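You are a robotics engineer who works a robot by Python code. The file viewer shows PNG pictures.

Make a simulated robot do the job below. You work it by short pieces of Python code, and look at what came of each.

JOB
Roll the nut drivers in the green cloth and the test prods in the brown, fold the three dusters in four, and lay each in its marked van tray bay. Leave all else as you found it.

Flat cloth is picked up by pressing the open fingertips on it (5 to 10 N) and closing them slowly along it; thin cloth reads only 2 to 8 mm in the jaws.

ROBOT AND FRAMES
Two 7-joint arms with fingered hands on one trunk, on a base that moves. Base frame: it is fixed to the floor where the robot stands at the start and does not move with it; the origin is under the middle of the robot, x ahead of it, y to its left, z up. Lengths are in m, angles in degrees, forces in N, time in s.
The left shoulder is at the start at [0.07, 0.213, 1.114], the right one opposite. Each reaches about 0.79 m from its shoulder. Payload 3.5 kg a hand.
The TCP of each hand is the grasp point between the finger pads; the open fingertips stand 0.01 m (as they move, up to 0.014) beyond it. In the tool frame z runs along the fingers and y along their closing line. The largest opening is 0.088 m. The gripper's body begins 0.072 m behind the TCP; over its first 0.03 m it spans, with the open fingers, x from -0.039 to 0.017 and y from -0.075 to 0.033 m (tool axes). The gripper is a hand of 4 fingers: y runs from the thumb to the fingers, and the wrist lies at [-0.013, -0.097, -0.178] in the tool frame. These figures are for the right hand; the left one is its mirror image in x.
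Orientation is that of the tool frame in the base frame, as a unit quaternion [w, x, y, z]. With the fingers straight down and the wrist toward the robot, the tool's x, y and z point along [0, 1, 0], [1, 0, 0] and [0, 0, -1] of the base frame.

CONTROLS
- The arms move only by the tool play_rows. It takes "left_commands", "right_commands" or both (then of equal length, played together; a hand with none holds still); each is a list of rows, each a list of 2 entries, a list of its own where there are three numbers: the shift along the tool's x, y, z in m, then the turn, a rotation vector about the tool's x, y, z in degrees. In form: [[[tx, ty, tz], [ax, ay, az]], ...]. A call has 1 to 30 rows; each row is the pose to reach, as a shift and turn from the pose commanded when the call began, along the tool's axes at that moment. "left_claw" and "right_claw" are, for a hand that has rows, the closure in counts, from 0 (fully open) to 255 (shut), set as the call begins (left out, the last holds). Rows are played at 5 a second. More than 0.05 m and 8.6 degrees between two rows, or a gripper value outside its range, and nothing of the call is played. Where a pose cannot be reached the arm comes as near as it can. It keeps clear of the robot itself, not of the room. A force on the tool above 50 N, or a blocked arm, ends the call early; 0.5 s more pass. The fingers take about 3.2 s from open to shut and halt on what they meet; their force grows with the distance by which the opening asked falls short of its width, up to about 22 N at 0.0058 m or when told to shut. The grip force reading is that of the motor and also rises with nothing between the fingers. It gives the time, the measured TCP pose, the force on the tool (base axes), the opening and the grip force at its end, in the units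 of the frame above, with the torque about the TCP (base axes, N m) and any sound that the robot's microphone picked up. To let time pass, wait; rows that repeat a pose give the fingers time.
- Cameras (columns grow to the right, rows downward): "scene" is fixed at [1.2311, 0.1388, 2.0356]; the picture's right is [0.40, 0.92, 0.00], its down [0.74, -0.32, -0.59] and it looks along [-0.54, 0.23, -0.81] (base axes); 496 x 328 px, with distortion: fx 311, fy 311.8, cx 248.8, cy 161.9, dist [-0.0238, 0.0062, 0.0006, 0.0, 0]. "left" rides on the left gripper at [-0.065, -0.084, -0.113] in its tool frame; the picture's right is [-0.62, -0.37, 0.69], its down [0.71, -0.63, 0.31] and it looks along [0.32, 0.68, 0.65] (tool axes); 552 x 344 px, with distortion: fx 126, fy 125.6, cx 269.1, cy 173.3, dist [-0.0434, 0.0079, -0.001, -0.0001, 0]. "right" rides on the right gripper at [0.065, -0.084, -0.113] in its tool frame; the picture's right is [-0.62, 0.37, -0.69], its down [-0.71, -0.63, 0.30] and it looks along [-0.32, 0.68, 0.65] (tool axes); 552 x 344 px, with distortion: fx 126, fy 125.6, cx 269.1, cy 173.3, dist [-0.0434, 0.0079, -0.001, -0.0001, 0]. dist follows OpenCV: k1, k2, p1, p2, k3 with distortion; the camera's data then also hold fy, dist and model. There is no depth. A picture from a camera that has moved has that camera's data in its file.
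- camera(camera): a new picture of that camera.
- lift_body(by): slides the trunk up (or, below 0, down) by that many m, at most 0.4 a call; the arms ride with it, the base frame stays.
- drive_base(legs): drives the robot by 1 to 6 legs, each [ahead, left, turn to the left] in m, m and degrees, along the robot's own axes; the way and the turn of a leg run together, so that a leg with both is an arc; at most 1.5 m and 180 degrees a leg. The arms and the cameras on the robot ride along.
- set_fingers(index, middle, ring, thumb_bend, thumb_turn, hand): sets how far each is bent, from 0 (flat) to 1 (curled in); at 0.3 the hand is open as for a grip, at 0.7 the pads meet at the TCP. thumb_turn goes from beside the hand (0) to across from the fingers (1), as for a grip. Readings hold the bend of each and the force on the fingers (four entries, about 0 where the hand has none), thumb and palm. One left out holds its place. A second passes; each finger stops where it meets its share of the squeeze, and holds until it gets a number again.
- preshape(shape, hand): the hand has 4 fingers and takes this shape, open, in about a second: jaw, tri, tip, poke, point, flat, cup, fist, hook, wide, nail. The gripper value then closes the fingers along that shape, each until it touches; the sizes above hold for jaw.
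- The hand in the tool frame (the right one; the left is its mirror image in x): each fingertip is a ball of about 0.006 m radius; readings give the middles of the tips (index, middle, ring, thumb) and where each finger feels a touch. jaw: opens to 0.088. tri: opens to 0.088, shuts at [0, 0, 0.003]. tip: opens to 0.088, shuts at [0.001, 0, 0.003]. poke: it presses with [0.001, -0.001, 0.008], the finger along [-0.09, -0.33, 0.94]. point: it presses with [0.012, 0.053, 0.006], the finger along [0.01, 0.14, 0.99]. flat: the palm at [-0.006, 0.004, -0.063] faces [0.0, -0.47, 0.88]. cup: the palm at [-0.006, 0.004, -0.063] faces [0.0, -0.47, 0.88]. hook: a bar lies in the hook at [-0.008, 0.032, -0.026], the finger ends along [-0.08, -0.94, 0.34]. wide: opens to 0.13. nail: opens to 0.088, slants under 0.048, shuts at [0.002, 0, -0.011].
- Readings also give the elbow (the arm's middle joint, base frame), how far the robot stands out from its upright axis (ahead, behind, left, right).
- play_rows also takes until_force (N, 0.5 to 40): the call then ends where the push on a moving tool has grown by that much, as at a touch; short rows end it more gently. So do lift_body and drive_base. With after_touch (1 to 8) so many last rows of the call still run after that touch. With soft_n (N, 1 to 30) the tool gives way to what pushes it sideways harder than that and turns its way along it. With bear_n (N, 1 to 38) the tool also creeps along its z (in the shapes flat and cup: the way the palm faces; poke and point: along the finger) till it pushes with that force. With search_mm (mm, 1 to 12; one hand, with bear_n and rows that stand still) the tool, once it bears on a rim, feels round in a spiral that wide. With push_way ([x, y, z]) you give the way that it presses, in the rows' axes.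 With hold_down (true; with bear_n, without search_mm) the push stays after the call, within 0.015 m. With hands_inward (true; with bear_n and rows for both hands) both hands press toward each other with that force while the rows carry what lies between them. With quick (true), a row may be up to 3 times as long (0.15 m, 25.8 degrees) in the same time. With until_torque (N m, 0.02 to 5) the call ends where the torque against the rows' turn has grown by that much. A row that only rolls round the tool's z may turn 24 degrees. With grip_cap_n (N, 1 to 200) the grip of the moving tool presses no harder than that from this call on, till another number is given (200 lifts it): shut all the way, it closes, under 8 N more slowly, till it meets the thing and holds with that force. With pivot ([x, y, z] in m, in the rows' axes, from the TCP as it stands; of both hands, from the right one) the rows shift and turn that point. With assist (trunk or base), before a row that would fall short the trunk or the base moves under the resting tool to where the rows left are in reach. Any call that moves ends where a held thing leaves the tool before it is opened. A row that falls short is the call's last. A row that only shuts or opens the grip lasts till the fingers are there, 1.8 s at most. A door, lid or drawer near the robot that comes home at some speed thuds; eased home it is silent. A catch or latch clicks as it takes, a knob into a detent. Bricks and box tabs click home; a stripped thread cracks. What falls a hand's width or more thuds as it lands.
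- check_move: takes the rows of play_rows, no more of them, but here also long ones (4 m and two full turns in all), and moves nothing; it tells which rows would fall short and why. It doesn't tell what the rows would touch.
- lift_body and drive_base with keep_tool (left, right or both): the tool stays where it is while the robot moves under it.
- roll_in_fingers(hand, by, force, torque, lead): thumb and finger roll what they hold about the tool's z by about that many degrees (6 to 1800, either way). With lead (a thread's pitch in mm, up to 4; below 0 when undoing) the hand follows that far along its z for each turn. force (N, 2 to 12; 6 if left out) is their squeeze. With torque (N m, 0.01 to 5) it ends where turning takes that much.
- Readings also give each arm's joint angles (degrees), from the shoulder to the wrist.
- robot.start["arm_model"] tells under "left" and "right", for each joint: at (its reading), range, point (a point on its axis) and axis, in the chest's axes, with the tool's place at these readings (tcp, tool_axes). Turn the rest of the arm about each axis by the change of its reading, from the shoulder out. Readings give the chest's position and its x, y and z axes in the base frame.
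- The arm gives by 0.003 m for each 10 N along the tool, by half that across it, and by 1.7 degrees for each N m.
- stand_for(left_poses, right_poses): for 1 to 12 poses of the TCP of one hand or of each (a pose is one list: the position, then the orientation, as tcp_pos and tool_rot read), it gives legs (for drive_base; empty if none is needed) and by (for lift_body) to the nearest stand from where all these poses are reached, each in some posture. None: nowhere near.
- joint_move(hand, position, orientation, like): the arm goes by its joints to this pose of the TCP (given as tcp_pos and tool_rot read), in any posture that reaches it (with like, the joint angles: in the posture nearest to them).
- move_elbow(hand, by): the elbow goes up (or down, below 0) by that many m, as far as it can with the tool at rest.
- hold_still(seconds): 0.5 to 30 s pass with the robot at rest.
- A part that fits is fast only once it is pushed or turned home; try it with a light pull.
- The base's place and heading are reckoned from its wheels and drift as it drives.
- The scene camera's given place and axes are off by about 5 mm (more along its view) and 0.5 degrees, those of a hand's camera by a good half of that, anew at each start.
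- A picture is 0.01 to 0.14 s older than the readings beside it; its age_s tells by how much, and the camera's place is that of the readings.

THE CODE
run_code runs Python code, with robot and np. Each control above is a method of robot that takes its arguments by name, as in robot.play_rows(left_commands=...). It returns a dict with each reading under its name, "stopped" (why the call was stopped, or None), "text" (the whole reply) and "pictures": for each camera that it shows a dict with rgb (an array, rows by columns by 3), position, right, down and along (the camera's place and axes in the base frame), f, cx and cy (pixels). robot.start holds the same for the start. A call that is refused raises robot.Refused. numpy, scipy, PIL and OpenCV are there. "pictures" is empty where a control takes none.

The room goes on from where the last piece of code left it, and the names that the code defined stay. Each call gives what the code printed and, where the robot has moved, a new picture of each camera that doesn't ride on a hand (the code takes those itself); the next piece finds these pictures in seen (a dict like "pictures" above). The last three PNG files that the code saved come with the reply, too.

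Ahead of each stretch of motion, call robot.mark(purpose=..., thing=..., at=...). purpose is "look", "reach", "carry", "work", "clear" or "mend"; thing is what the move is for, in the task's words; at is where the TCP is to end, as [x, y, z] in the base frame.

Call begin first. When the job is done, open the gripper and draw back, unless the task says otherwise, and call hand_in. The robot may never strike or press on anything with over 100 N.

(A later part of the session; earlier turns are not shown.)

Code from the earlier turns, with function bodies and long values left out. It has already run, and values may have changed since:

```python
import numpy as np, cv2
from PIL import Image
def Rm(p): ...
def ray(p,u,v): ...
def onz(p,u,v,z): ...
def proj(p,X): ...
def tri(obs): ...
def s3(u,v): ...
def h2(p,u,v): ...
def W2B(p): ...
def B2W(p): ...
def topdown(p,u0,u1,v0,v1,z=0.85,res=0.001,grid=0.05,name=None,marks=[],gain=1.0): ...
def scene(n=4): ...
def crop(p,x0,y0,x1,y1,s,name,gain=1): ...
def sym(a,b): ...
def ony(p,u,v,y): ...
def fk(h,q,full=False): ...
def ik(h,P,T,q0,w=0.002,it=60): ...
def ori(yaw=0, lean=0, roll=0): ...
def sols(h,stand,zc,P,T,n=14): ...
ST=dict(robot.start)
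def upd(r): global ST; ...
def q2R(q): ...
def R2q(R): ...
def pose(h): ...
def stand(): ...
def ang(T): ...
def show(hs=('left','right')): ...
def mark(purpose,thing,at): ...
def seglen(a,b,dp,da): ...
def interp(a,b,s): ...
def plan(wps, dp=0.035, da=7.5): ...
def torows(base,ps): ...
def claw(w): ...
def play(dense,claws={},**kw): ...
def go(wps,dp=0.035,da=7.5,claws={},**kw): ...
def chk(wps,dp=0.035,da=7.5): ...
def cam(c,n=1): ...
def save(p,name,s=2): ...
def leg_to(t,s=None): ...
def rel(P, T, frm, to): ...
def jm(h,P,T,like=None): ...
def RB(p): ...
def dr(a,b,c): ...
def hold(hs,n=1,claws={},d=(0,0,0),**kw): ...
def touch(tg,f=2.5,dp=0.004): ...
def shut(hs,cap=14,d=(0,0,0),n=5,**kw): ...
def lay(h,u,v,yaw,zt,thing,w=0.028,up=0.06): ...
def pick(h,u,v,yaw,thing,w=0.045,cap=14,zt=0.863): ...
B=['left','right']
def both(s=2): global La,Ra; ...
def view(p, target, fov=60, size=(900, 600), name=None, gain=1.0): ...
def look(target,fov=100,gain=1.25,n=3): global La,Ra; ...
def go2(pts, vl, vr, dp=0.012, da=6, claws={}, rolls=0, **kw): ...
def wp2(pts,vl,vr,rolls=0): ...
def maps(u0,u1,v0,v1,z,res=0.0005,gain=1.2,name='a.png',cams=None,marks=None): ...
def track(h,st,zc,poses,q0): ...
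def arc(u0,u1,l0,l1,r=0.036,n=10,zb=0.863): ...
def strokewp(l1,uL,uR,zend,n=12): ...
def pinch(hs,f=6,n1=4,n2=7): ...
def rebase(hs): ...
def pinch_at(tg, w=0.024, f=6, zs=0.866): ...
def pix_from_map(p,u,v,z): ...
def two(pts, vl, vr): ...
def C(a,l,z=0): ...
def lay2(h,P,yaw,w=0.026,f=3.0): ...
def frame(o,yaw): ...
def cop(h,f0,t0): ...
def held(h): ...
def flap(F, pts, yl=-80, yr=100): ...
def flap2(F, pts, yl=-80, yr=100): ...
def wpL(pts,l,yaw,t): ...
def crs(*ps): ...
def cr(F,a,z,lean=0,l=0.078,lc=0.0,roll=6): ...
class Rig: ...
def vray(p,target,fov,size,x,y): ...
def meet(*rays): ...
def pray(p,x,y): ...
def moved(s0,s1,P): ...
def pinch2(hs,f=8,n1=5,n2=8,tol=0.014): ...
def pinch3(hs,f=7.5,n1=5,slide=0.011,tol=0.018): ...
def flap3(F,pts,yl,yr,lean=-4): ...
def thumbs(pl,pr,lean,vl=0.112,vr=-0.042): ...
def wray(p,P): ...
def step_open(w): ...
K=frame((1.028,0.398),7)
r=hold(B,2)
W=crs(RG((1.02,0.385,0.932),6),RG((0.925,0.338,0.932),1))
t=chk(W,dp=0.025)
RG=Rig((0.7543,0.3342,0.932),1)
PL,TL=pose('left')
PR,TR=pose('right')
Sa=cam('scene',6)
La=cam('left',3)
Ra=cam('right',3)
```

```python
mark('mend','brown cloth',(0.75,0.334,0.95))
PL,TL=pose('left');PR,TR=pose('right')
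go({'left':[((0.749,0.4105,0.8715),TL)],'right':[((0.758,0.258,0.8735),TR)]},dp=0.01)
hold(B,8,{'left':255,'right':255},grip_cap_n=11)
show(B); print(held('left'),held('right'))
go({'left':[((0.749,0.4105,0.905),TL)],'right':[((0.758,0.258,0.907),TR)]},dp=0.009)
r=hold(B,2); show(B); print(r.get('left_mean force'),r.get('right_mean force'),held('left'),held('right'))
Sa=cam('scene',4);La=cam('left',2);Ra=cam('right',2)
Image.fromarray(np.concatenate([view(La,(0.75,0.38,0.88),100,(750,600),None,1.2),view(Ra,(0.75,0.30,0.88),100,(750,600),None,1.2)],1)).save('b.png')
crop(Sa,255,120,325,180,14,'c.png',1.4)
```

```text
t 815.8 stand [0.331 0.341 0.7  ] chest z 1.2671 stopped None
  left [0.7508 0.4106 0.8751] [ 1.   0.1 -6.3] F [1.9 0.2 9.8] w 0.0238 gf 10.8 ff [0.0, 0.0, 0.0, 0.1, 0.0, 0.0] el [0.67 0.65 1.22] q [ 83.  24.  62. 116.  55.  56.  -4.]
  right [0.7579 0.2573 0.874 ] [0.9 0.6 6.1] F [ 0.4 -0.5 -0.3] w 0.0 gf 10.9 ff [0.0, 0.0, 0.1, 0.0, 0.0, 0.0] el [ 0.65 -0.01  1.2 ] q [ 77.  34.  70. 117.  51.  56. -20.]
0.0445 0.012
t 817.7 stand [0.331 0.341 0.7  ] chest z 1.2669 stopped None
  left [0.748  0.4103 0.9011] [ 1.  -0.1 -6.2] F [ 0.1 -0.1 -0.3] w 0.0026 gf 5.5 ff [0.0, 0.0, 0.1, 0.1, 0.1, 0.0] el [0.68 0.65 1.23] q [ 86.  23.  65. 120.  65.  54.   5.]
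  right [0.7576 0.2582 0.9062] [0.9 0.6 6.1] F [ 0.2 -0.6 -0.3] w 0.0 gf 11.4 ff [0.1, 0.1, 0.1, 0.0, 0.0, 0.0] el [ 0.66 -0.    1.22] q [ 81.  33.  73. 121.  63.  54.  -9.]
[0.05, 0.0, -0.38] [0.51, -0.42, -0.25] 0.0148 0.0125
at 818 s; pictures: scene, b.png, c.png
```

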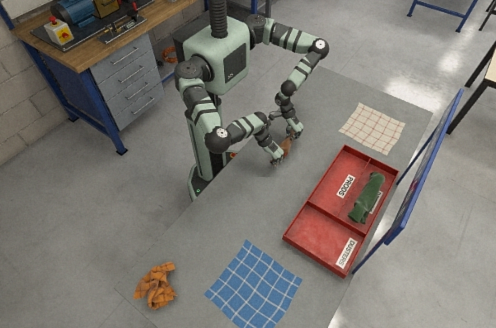

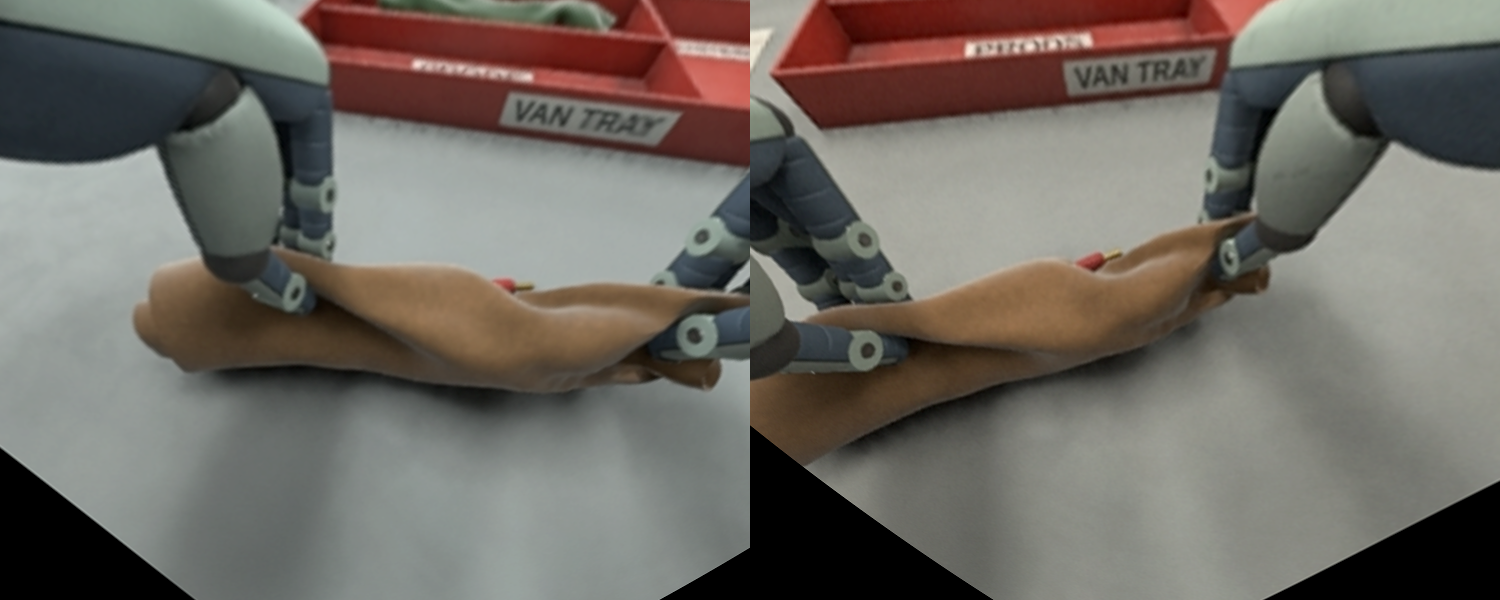

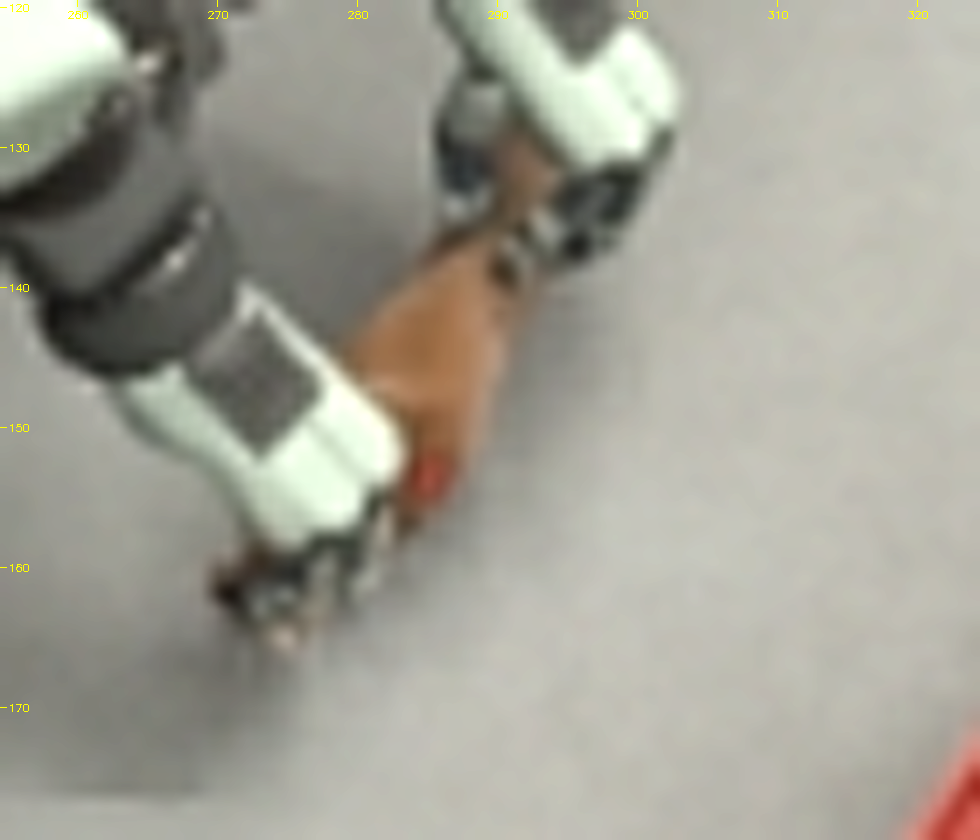

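```python
go({'left':[((0.749,0.408,0.945),TL)],'right':[((0.758,0.258,0.94),TR)]},dp=0.008,claws={'left':255,'right':255},grip_cap_n=16)
r=hold(B,2); show(B); print(r.get('left_mean force'),r.get('right_mean force'),held('left'),held('right'))
Sa=cam('scene',4);La=cam('left',2);Ra=cam('right',2)
Image.fromarray(np.concatenate([view(La,(0.75,0.38,0.89),100,(750,600),None,1.2),view(Ra,(0.75,0.30,0.89),100,(750,600),None,1.2)],1)).save('b.png')
crop(Sa,255,120,325,180,14,'c.png',1.4)
```

```text
t 819.9 stand [0.331 0.341 0.7  ] chest z 1.2669 stopped None
  left [0.7481 0.4078 0.9452] [ 1.1 -0.1 -6.2] F [-0.   0.1 -0.5] w 0.003 gf 7.2 ff [0.0, 0.1, 0.0, 0.1, 0.0, 0.0] el [0.68 0.63 1.28] q [ 95.  20.  64. 125.  71.  47.  16.]
  right [0.7584 0.2579 0.94  ] [0.9 0.3 6.4] F [ 0.3 -0.4 -0.1] w 0.0 gf 16.1 ff [0.0, 0.1, 0.1, 0.0, 0.0, 0.1] el [ 0.67 -0.    1.24] q [ 86.  32.  75. 125.  71.  50.   0.]
[-0.14, 0.04, -0.5] [0.58, -0.32, -0.16] 0.0139 0.014
at 821 s; pictures: scene, b.png, c.png
```

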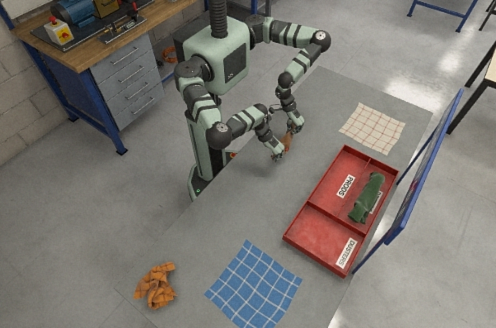

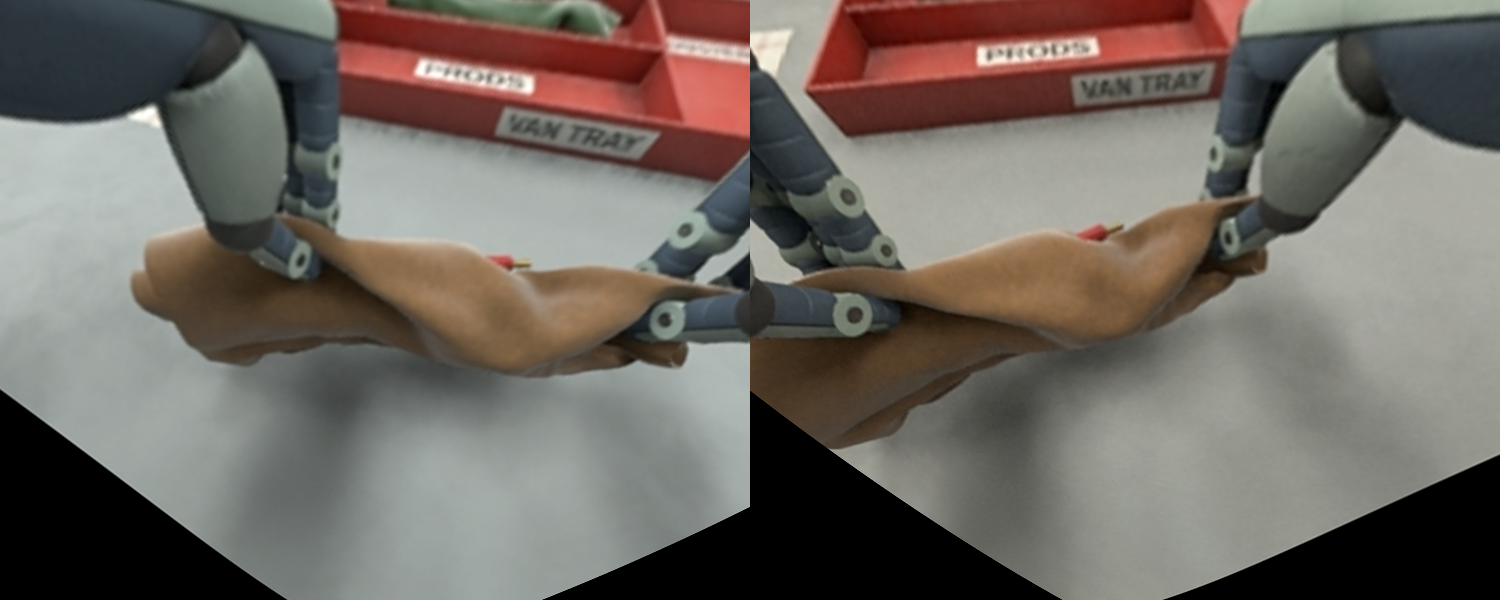

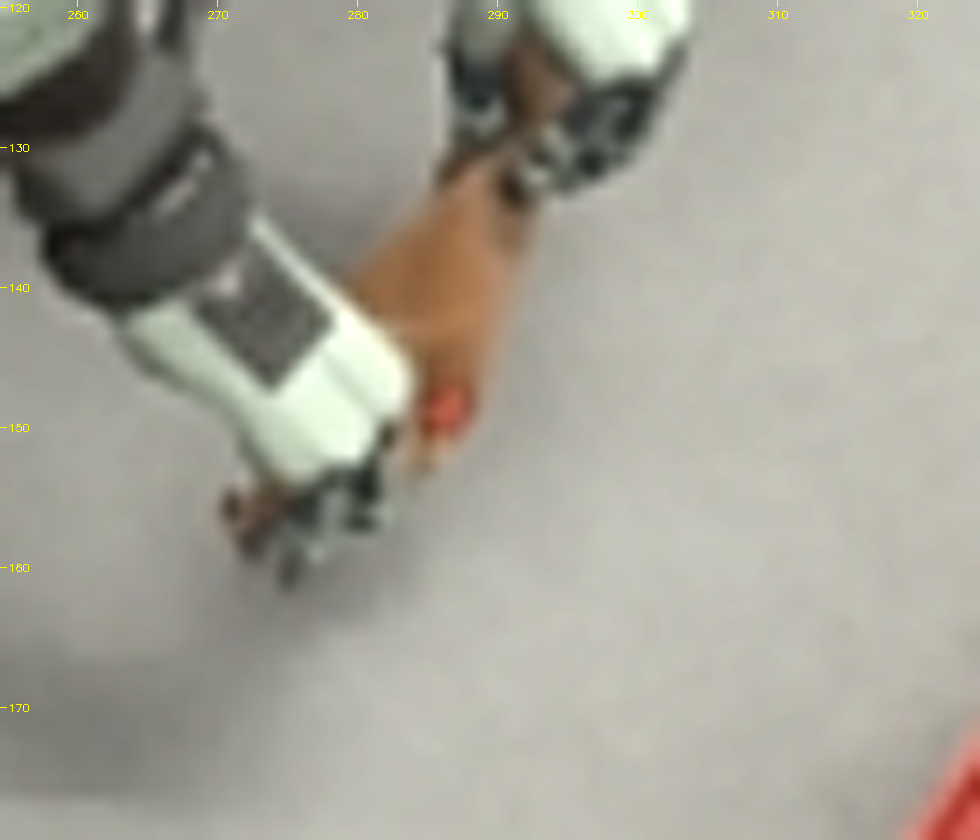

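```python
La=cam('left',6);Ra=cam('right',6)
a=view(La,(0.75,0.36,0.89),80,(1100,600),None,1.8); b=view(Ra,(0.75,0.36,0.89),80,(1100,600),None,1.8)
Image.fromarray(np.concatenate([a,b],0)).save('b.png')
for pl,pr in [((235,362),(85,447)),((528,264),(372,226)),((686,355),(516,262))]:
    print(meet(vray(La,(0.75,0.38,0.89),100,(750,600),*pl),vray(Ra,(0.75,0.30,0.89),100,(750,600),*pr)))
print(ST['left_fingertips'],ST['right_fingertips'])
```

```text
(array([0.6861, 0.4337, 0.9095]), [0.0003, 0.0003])
(array([0.7925, 0.2971, 0.9057]), [0.0008, 0.0008])
(array([0.7491, 0.2289, 0.9234]), [0.0011, 0.0011])
[[-0.0036, -0.0039, 0.0011], [0.0099, -0.0021, 0.0025], [0.0235, -0.001, 0.0002], [-0.0003, -0.0178, 0.0019]] [[0.0059, 0.0036, 0.0035], [-0.0057, 0.0022, 0.0049], [-0.0235, -0.0013, 0.0], [-0.0006, -0.0104, 0.0029]]
at 821 s; pictures: b.png
```

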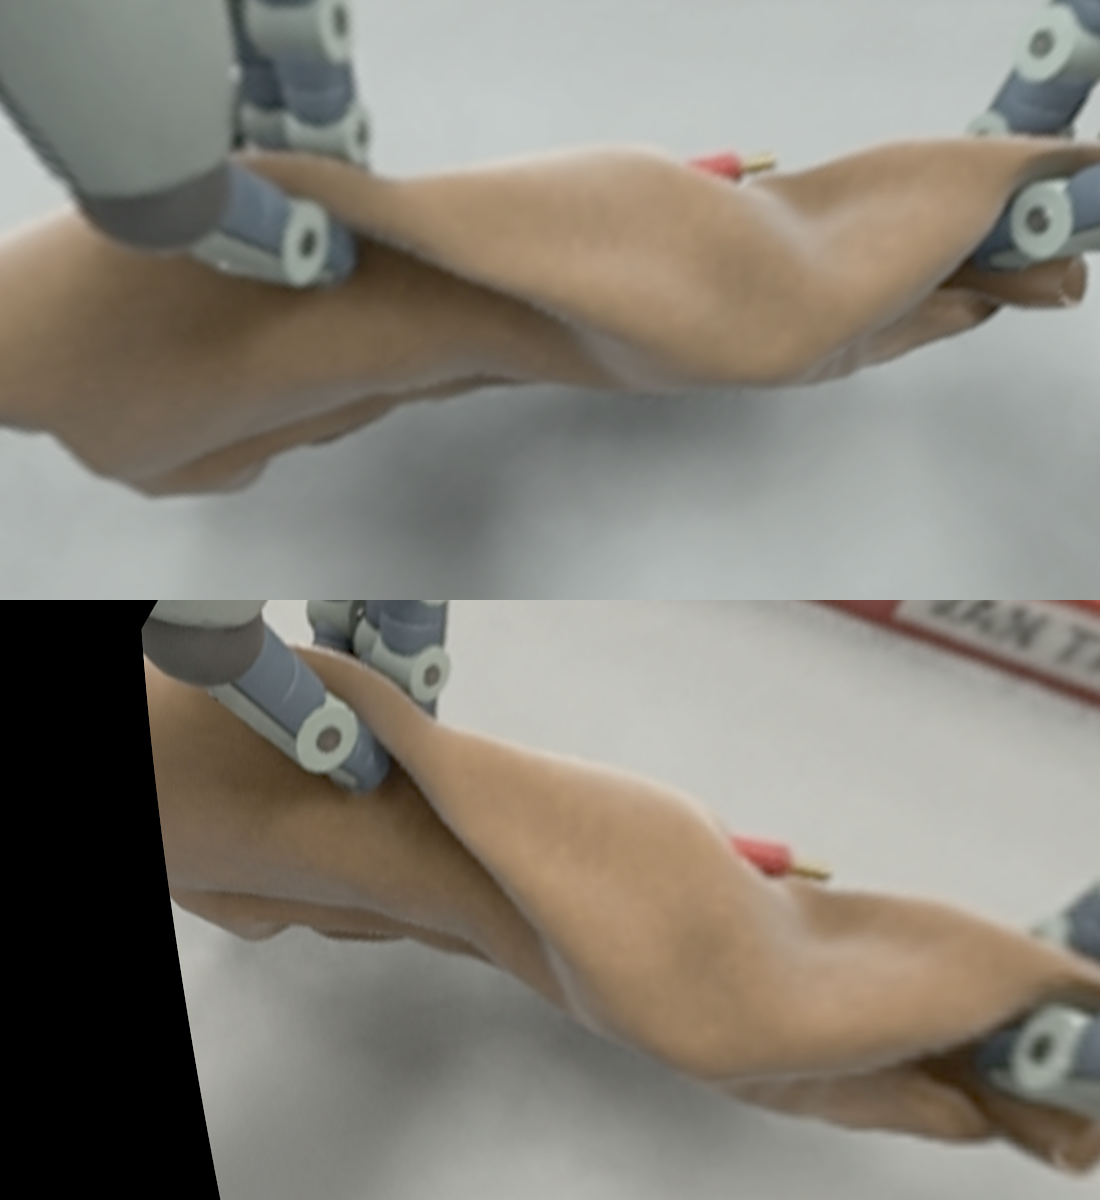

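```python
RG=Rig((0.753,0.333,0.9425),1)
mark('mend','brown cloth',(0.835,0.333,0.875))
W=crs(RG((0.757,0.333,0.922),1,5),RG((0.78,0.333,0.908),1,8),RG((0.812,0.333,0.898),1,8),RG((0.838,0.333,0.888),1,6))
t=chk(W,dp=0.012); print(t[:100])
go(W,dp=0.009,da=4,until_force=4)
show(B)
Sa=cam('scene',4);La=cam('left',3);Ra=cam('right',3)
Image.fromarray(np.concatenate([view(La,(0.80,0.38,0.865),100,(750,600),None,1.2),view(Ra,(0.80,0.30,0.865),100,(750,600),None,1.2)],1)).save('b.png')
maps(0.70,0.90,0.17,0.53,0.858,res=0.0005,name='a.png',gain=1.2)
```

```text
every row is in reach
left fingertips at the last pose, as now bent (base frame): [[0.499, 0.776, 0.
t 825.5 stand [0.331 0.341 0.7  ] chest z 1.2669 stopped None
  left [0.8336 0.4068 0.8914] [ 0.5  5.9 -6.1] F [-0.1 -0.  -0.4] w 0.003 gf 6.8 ff [0.0, 0.1, 0.1, 0.0, 0.1, 0.0] el [0.68 0.64 1.25] q [ 89.  21.  63.  98.  48.  33. -17.]
  right [0.8427 0.2586 0.8854] [1.1 6.5 6.3] F [ 0.4 -0.6 -0.2] w 0.0 gf 16.4 ff [0.1, 0.0, 0.1, 0.0, 0.1, 0.0] el [0.67 0.01 1.22] q [ 81.  30.  74.  97.  50.  35. -30.]
at 825 s; pictures: scene, b.png, a.png
```

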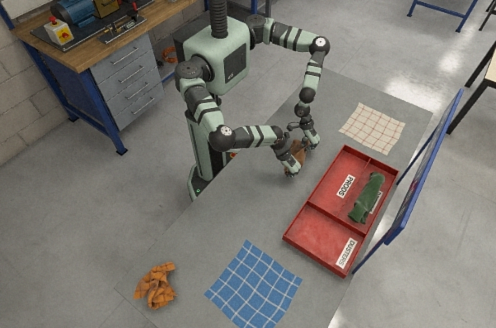

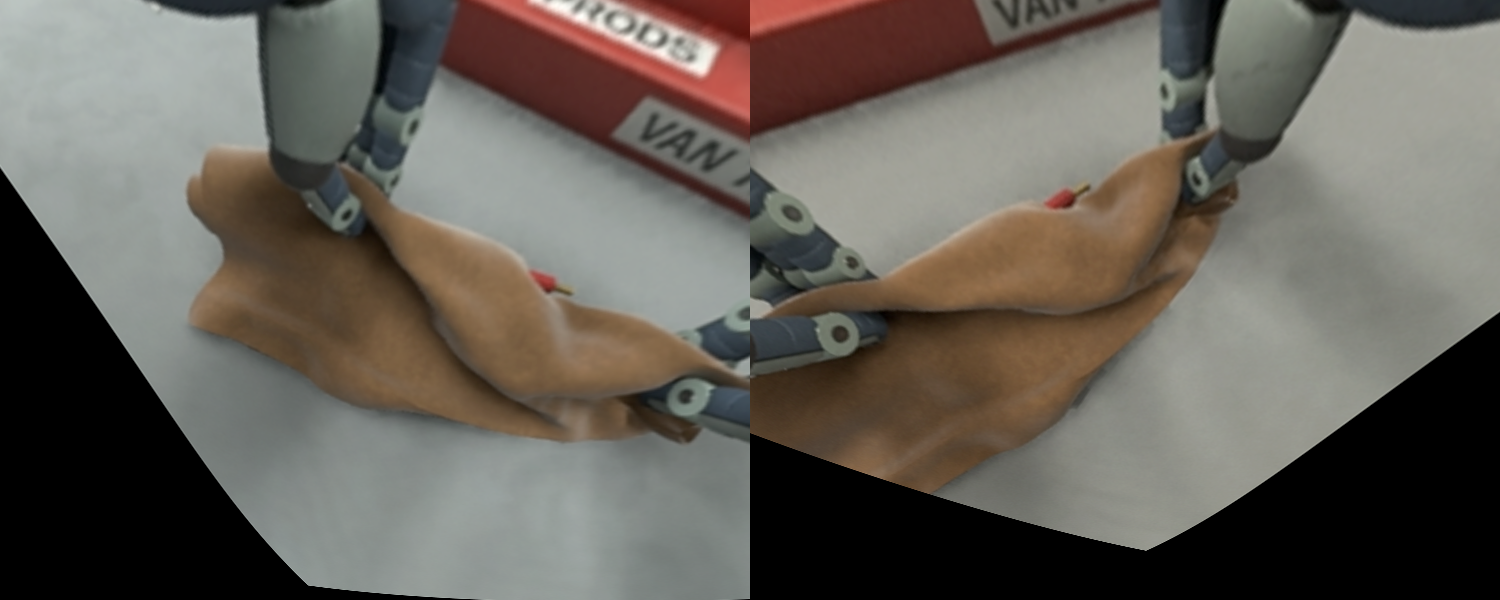

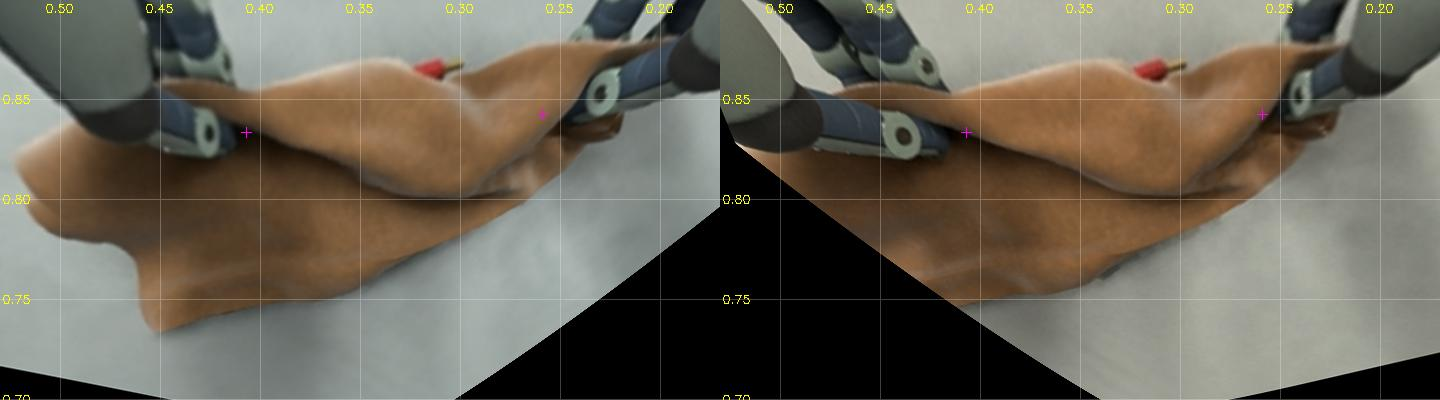

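```python
PL,TL=pose('left');PR,TR=pose('right')
go({'left':[(PL+[0.006,0,-0.008],TL)],'right':[(PR+[0.012,0,-0.008],TR)]},dp=0.008,until_force=4)
hold(B,4,{h:claw(0.036) for h in B})
mark('mend','brown cloth',(0.757,0.42,0.866))
W={'left':[((0.835,0.408,0.915),TL),((0.80,0.42,0.925),ori(-35,2,-3)),((0.757,0.422,0.905),ori(-75,1))],
   'right':[((0.852,0.255,0.912),TR),((0.83,0.235,0.925),ori(55,2,3)),((0.80,0.245,0.915),ori(105,0))]}
t=chk(W,dp=0.025); print(t[:100])
go(W,dp=[0.015,0.025,0.025],da=8)
show(B)
Sa=cam('scene',4);La=cam('left',3);Ra=cam('right',3)
Image.fromarray(np.concatenate([view(La,(0.80,0.38,0.865),100,(750,600),None,1.2),view(Ra,(0.82,0.28,0.865),100,(750,600),None,1.2)],1)).save('b.png')
maps(0.70,0.92,0.17,0.53,0.856,res=0.0005,name='a.png',gain=1.2)
crop(Sa,265,125,335,185,14,'c.png',1.4)
```

```text
every row is in reach
left fingertips at the last pose, as now bent (base frame): [[0.441, 0.733, 0.
t 832.1 stand [0.331 0.341 0.7  ] chest z 1.2642 stopped None
  left [0.7571 0.4213 0.9049] [-74.8   0.8   0.1] F [ 0.1 -0.2  0.2] w 0.035 gf 0.1 ff [0.0, 0.0, 0.0, 0.1, 0.0, 0.0] el [0.65 0.72 1.28] q [ 97.  37.  51. 109.  19.   0. -99.]
  right [0.8001 0.2453 0.915 ] [105.1  -0.2   0.2] F [ 0.4 -0.3  0.2] w 0.0366 gf 0.0 ff [0.0, 0.1, 0.0, 0.0, 0.0, 0.0] el [ 0.67 -0.    1.27] q [  94.   32.   58.   86.   33.  -32. -131.]
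at 832 s; pictures: scene, b.png, a.png, c.png
```

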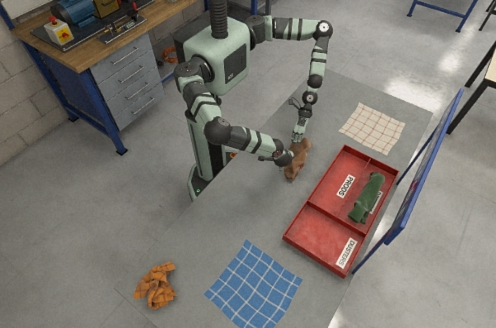

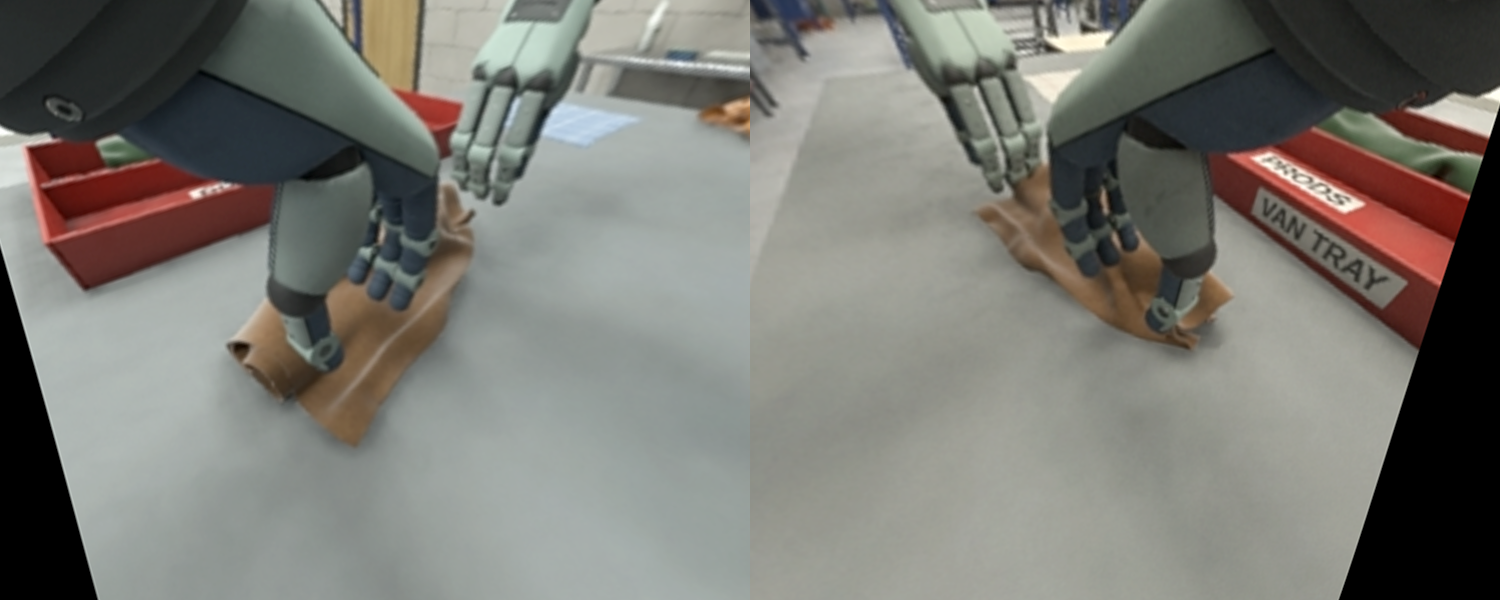

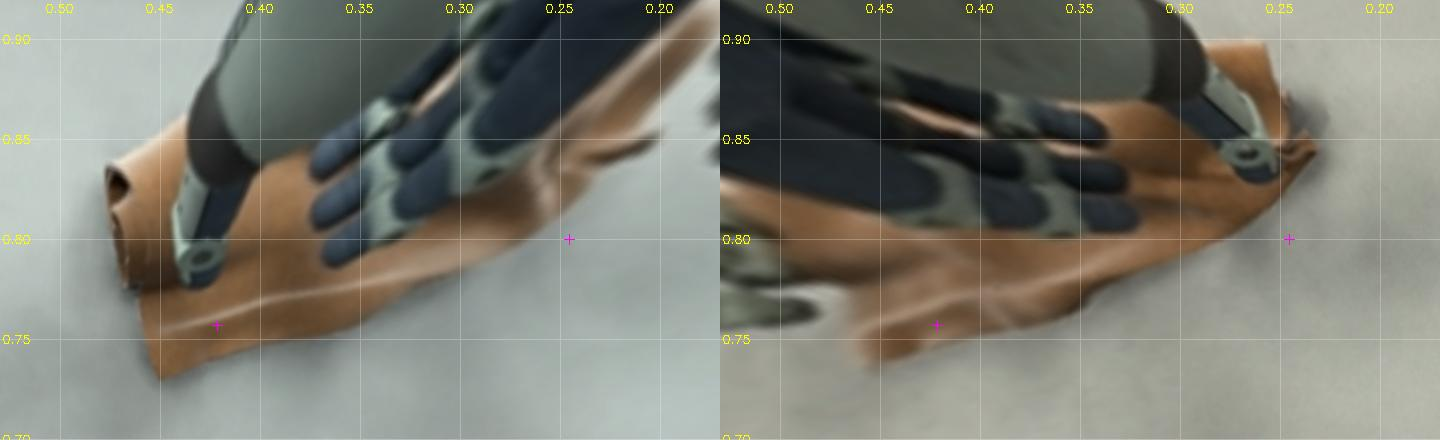

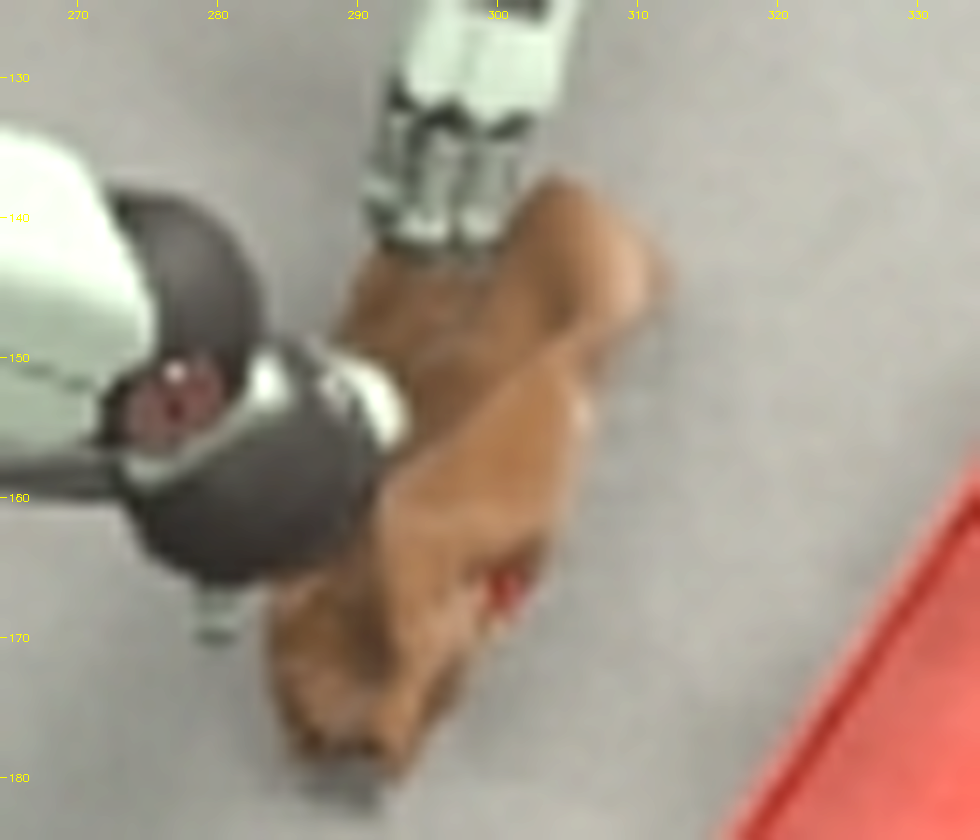

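```python
La=cam('left',8);Ra=cam('right',8)
a=view(La,(0.83,0.26,0.86),35,(750,600),None,1.4); b=view(Ra,(0.83,0.26,0.86),55,(750,600),None,1.4)
Image.fromarray(np.concatenate([a,b],1)).save('b.png')
```

```text
at 832 s; pictures: b.png
```

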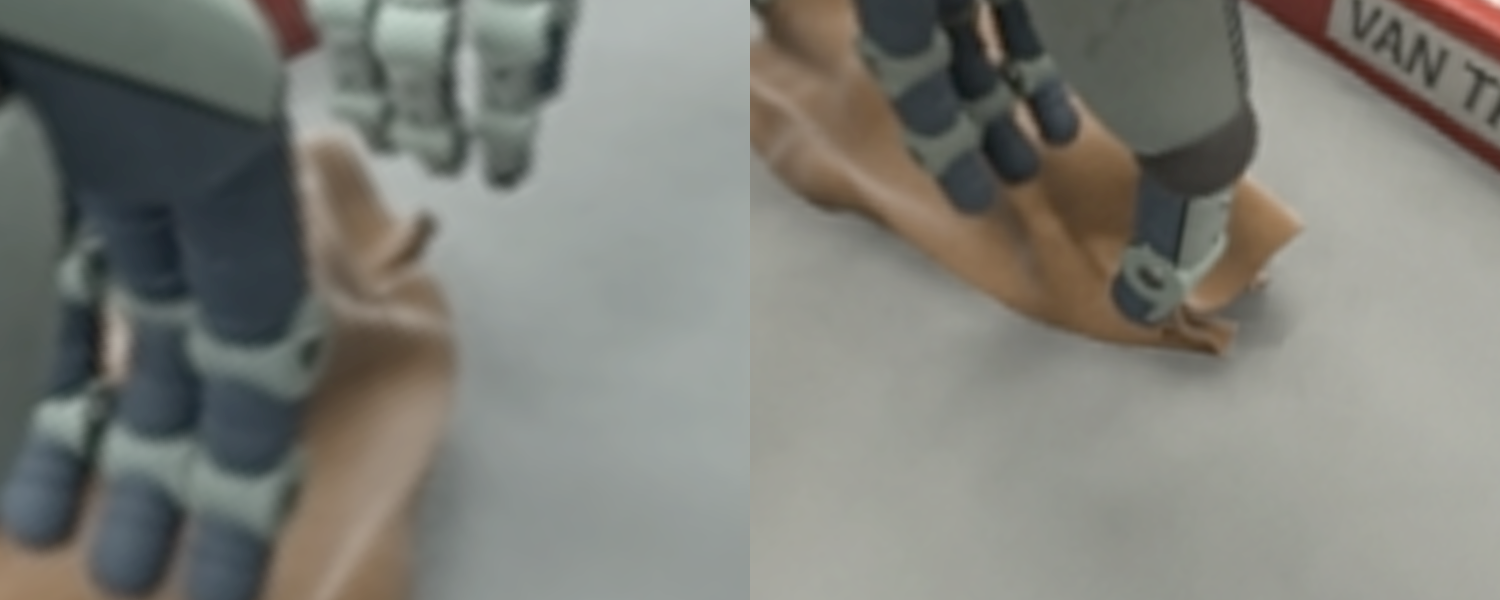

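```python
print(meet(vray(La,(0.83,0.26,0.86),35,(750,600),433,220),vray(Ra,(0.83,0.26,0.86),55,(750,600),482,338)))
print(meet(vray(La,(0.83,0.26,0.86),35,(750,600),335,142),vray(Ra,(0.83,0.26,0.86),55,(750,600),553,228)))
TL=ori(-77,0.8);TR=ori(5,0,3)
W={'left':[((0.759,0.423,0.89),TL),((0.759,0.423,0.877),TL)],'right':[((0.815,0.235,0.912),ori(55,0,1)),((0.832,0.228,0.90),TR)]}
t=chk(W,dp=0.025); print(t[:100])
go(W,dp=0.025,da=8,claws={'right':claw(0.028)})
go({'left':[((0.759,0.423,0.8655),TL)]},dp=0.012)
g=pinch2(['left']); show(B)
La=cam('left',3);Ra=cam('right',4)
maps(0.72,0.92,0.16,0.40,0.862,res=0.00035,name='a.png',gain=1.2)
view(Ra,(0.83,0.25,0.86),70,(1000,700),'b.png',1.4)
```

```text
(array([0.8386, 0.225 , 0.87  ]), [0.0044, 0.0044])
(array([0.8657, 0.2333, 0.8902]), [0.0037, 0.0037])
every row is in reach
left fingertips at the last pose, as now bent (base frame): [[0.441, 0.735, 0.
cop {'left': (array([-0.8, -1.2, -8.3]), array([-0.0033,  0.0039]))}
gap {'left': 0.011}
t 840.8 stand [0.331 0.341 0.7  ] chest z 1.2669 stopped None
  left [0.7597 0.4209 0.8613] [-77.2   0.3   0.2] F [ 1.1 -0.3  7.5] w 0.0 gf 20.5 ff [0.1, 0.0, 0.1, 0.1, 0.0, 0.0] el [0.65 0.7  1.25] q [  90.   34.   48.  101.   13.   -2. -105.]
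  right [0.8322 0.2276 0.9012] [ 4.7 -0.2  3.1] F [ 0.4 -0.5  0.1] w 0.0287 gf 0.0 ff [0.0, 0.1, 0.0, 0.1, 0.0, 0.0] el [ 0.65 -0.03  1.22] q [ 81.  38.  74. 107.  46.  44. -38.]
at 841 s; pictures: scene, a.png, b.png
```

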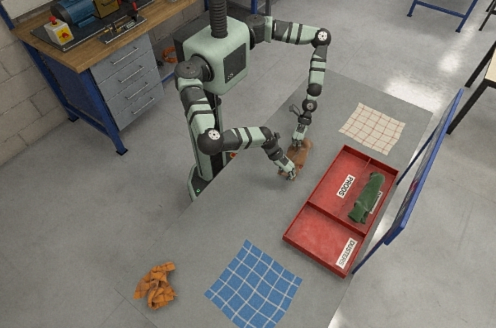

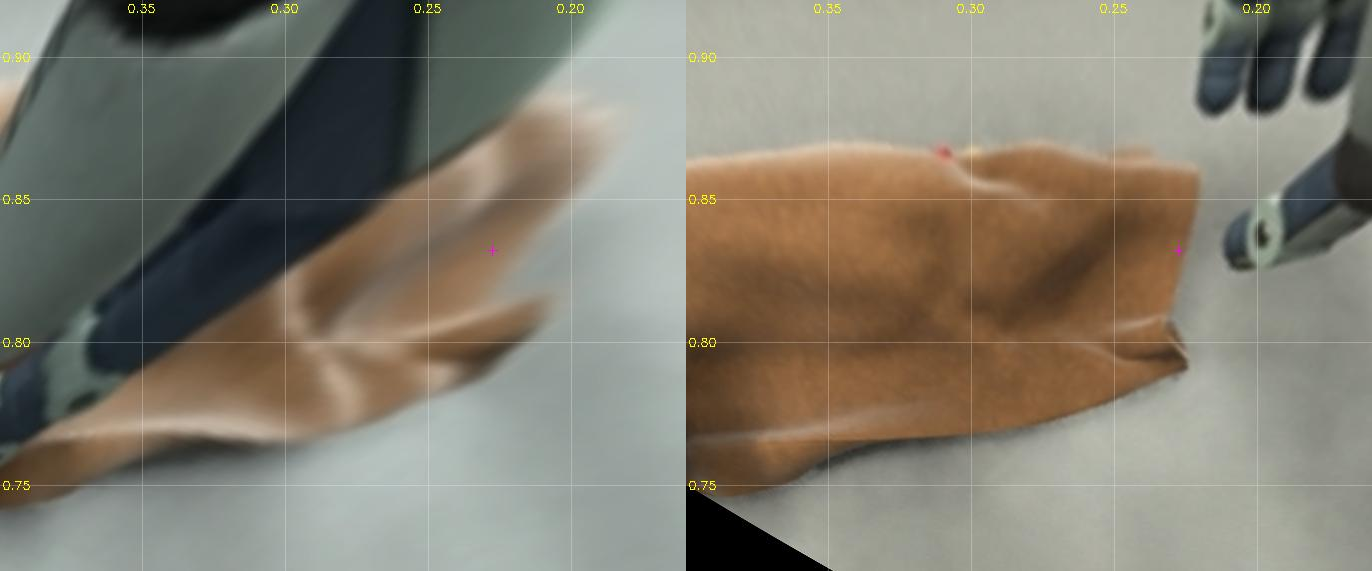

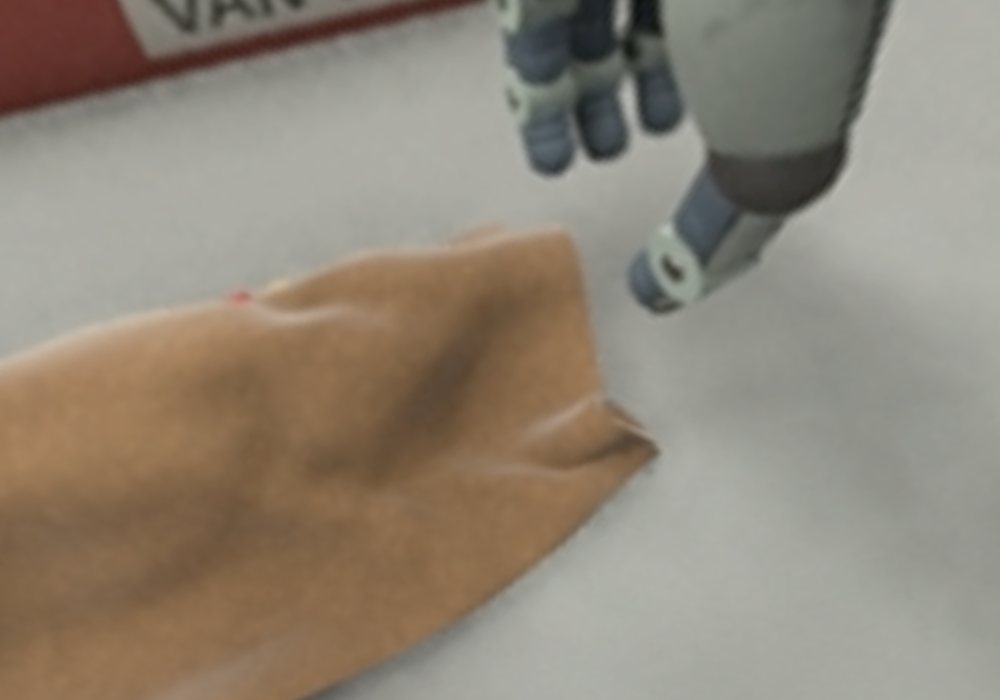

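```python
TR=ori(8,0,2)
mark('mend','brown cloth',(0.802,0.243,0.866))
go({'right':[((0.802,0.243,0.88),TR),((0.802,0.243,0.8665),TR)]},dp=[0.02,0.012])
g=pinch2(['right']); show(B)
if g['right']>0.006:
    mark('mend','brown cloth',(0.83,0.33,0.96))
    go({'left':[((0.765,0.42,0.885),TL),((0.80,0.425,0.925),TL),((0.83,0.43,0.95),TL)],'right':[((0.803,0.248,0.888),TR),((0.825,0.252,0.93),TR),((0.85,0.256,0.96),TR)]},dp=0.012)
    show(B); print(held('left'),held('right'))
Sa=cam('scene',4);La=cam('left',3);Ra=cam('right',3)
Image.fromarray(np.concatenate([view(La,(0.82,0.38,0.885),100,(750,600),None,1.3),view(Ra,(0.82,0.32,0.885),100,(750,600),None,1.3)],1)).save('b.png')
crop(Sa,265,115,345,190,11,'c.png',1.4)
```

```text
cop {'right': (array([ -1.2,   0.3, -10. ]), array([-0.0076,  0.0185]))}
cop {'right': (array([ 0.2, -0.2, -7.5]), array([-0.0116,  0.0015]))}
gap {'right': 0.014}
t 848.1 stand [0.331 0.341 0.7  ] chest z 1.2669 stopped None
  left [0.7587 0.4214 0.8614] [-77.2   0.3   0.2] F [ 0.7 -0.2  7.3] w 0.0 gf 19.9 ff [0.0, 0.0, 0.0, 0.1, 0.1, 0.0] el [0.65 0.7  1.25] q [  90.   34.   48.  101.   13.   -2. -105.]
  right [0.8024 0.2438 0.8626] [ 8.  -1.6  2. ] F [-1.  -0.8  7.8] w 0.0 gf 19.5 ff [0.0, 0.0, 0.0, 0.0, 0.2, 0.1] el [ 0.65 -0.02  1.19] q [ 76.  36.  69. 108.  35.  51. -45.]
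t 851.8 stand [0.331 0.341 0.7  ] chest z 1.2673 stopped None
  left [0.8307 0.4306 0.9464] [-77.3   1.5  -0. ] F [-0.2 -0.1  0.2] w 0.0 gf 20.0 ff [0.0, 0.0, 0.0, 0.0, 0.1, 0.0] el [0.66 0.69 1.3 ] q [102.  31.  50.  93.  21. -17. -99.]
  right [0.8505 0.2551 0.9551] [8.1 0.1 1.7] F [ 0.6 -0.2  0.2] w 0.0 gf 20.2 ff [0.0, 0.0, 0.0, 0.0, 0.0, 0.0] el [ 0.67 -0.    1.25] q [ 87.  33.  79. 106.  58.  38. -32.]
0.011 0.0103
at 852 s; pictures: scene, b.png, c.png
```

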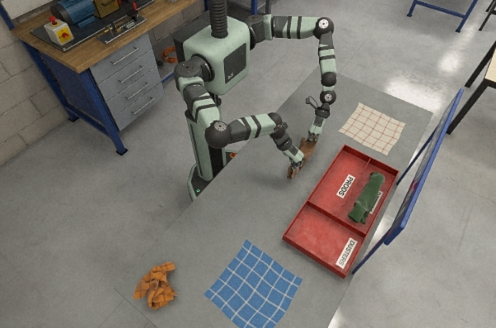

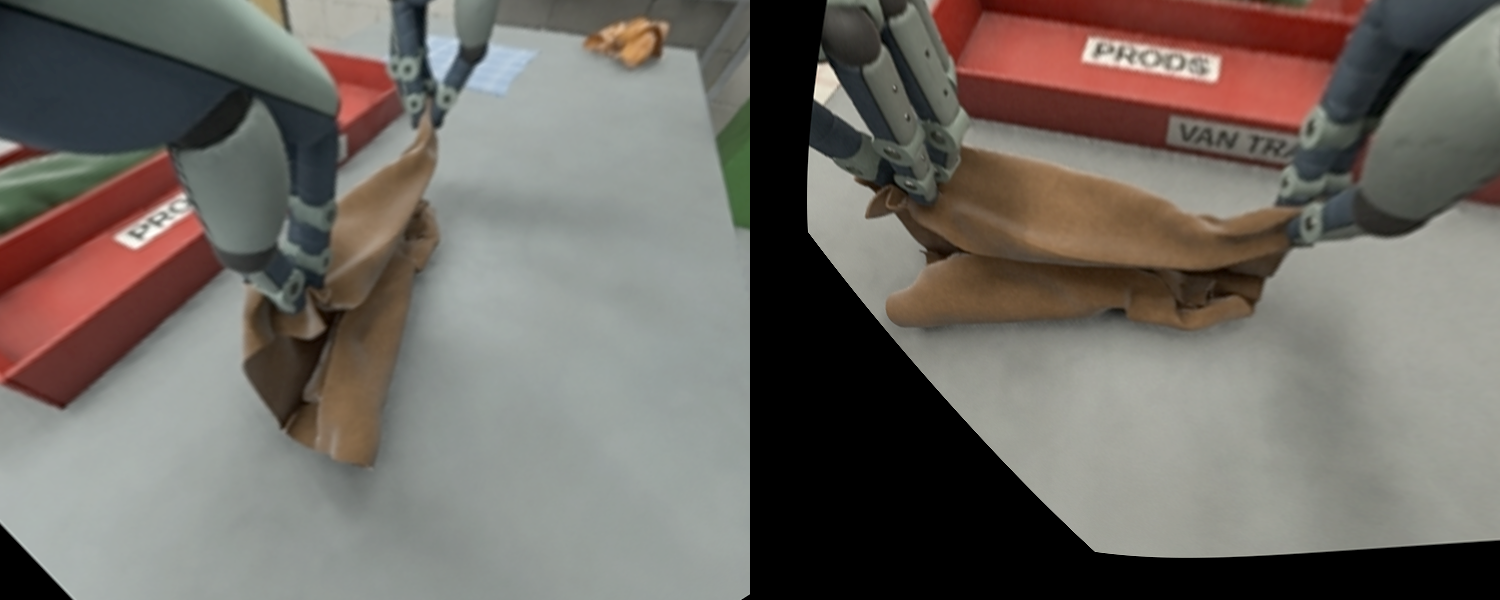

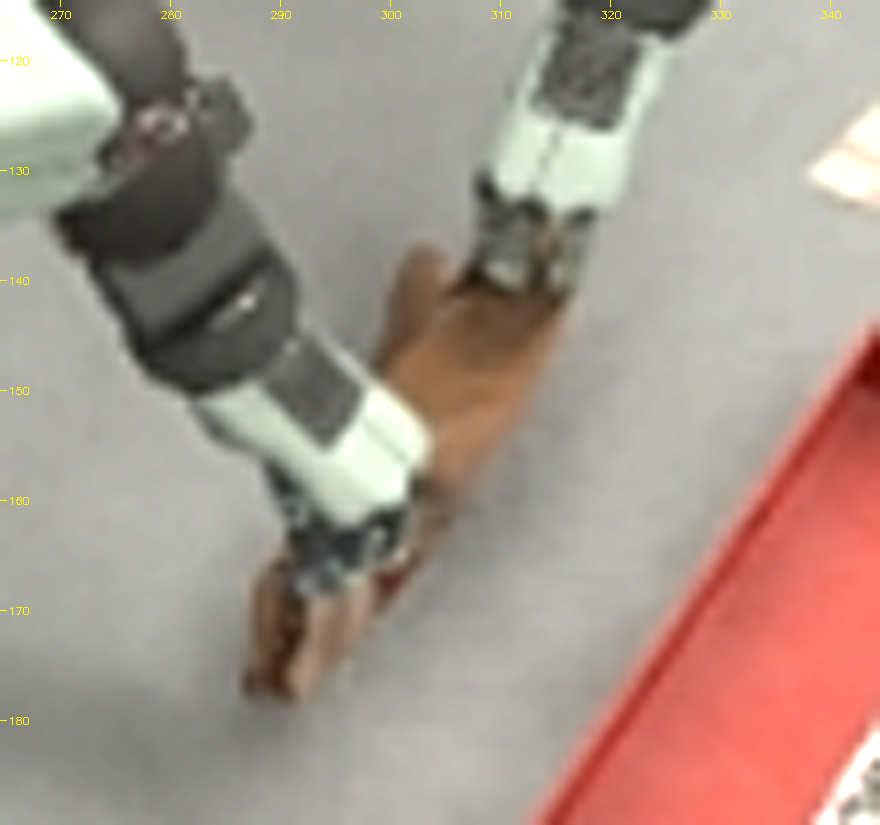

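```python
mark('mend','brown cloth',(0.83,0.29,1.02))
W={'left':[((0.83,0.385,1.0),TL)],'right':[((0.845,0.208,1.015),TR)]}
t=chk(W,dp=0.025); print(t[:100])
go(W,dp=0.009)
r=hold(B,2);show(B); print(held('left'),held('right'),r.get('left_mean force'),r.get('right_mean force'))
Sa=cam('scene',4);La=cam('left',3);Ra=cam('right',3)
Image.fromarray(np.concatenate([view(La,(0.81,0.35,0.89),75,(750,700),None,1.5),view(Ra,(0.81,0.32,0.89),75,(750,700),None,1.5)],1)).save('b.png')
crop(Sa,265,125,345,200,11,'c.png',1.4)
```

```text
every row is in reach
left fingertips at the last pose, as now bent (base frame): [[0.506, 0.756, 0.
t 855.3 stand [0.331 0.341 0.7  ] chest z 1.2675 stopped None
  left [0.8295 0.3856 0.9991] [-76.8   0.7  -0.1] F [-0.1  0.1  0.1] w 0.0 gf 19.0 ff [0.0, 0.0, 0.0, 0.0, 0.1, 0.0] el [0.66 0.68 1.33] q [107.  28.  56.  96.  25. -16. -92.]
  right [0.845  0.2075 1.0145] [8.  0.3 2.2] F [ 0.3 -0.3 -0.2] w 0.0 gf 20.1 ff [0.0, 0.1, 0.0, 0.1, 0.0, 0.0] el [ 0.64 -0.05  1.28] q [ 94.  43.  83. 113.  65.  30. -32.]
0.011 0.0108 [-0.03, 0.09, 0.15] [0.35, -0.09, -0.23]
at 855 s; pictures: scene, b.png, c.png
```

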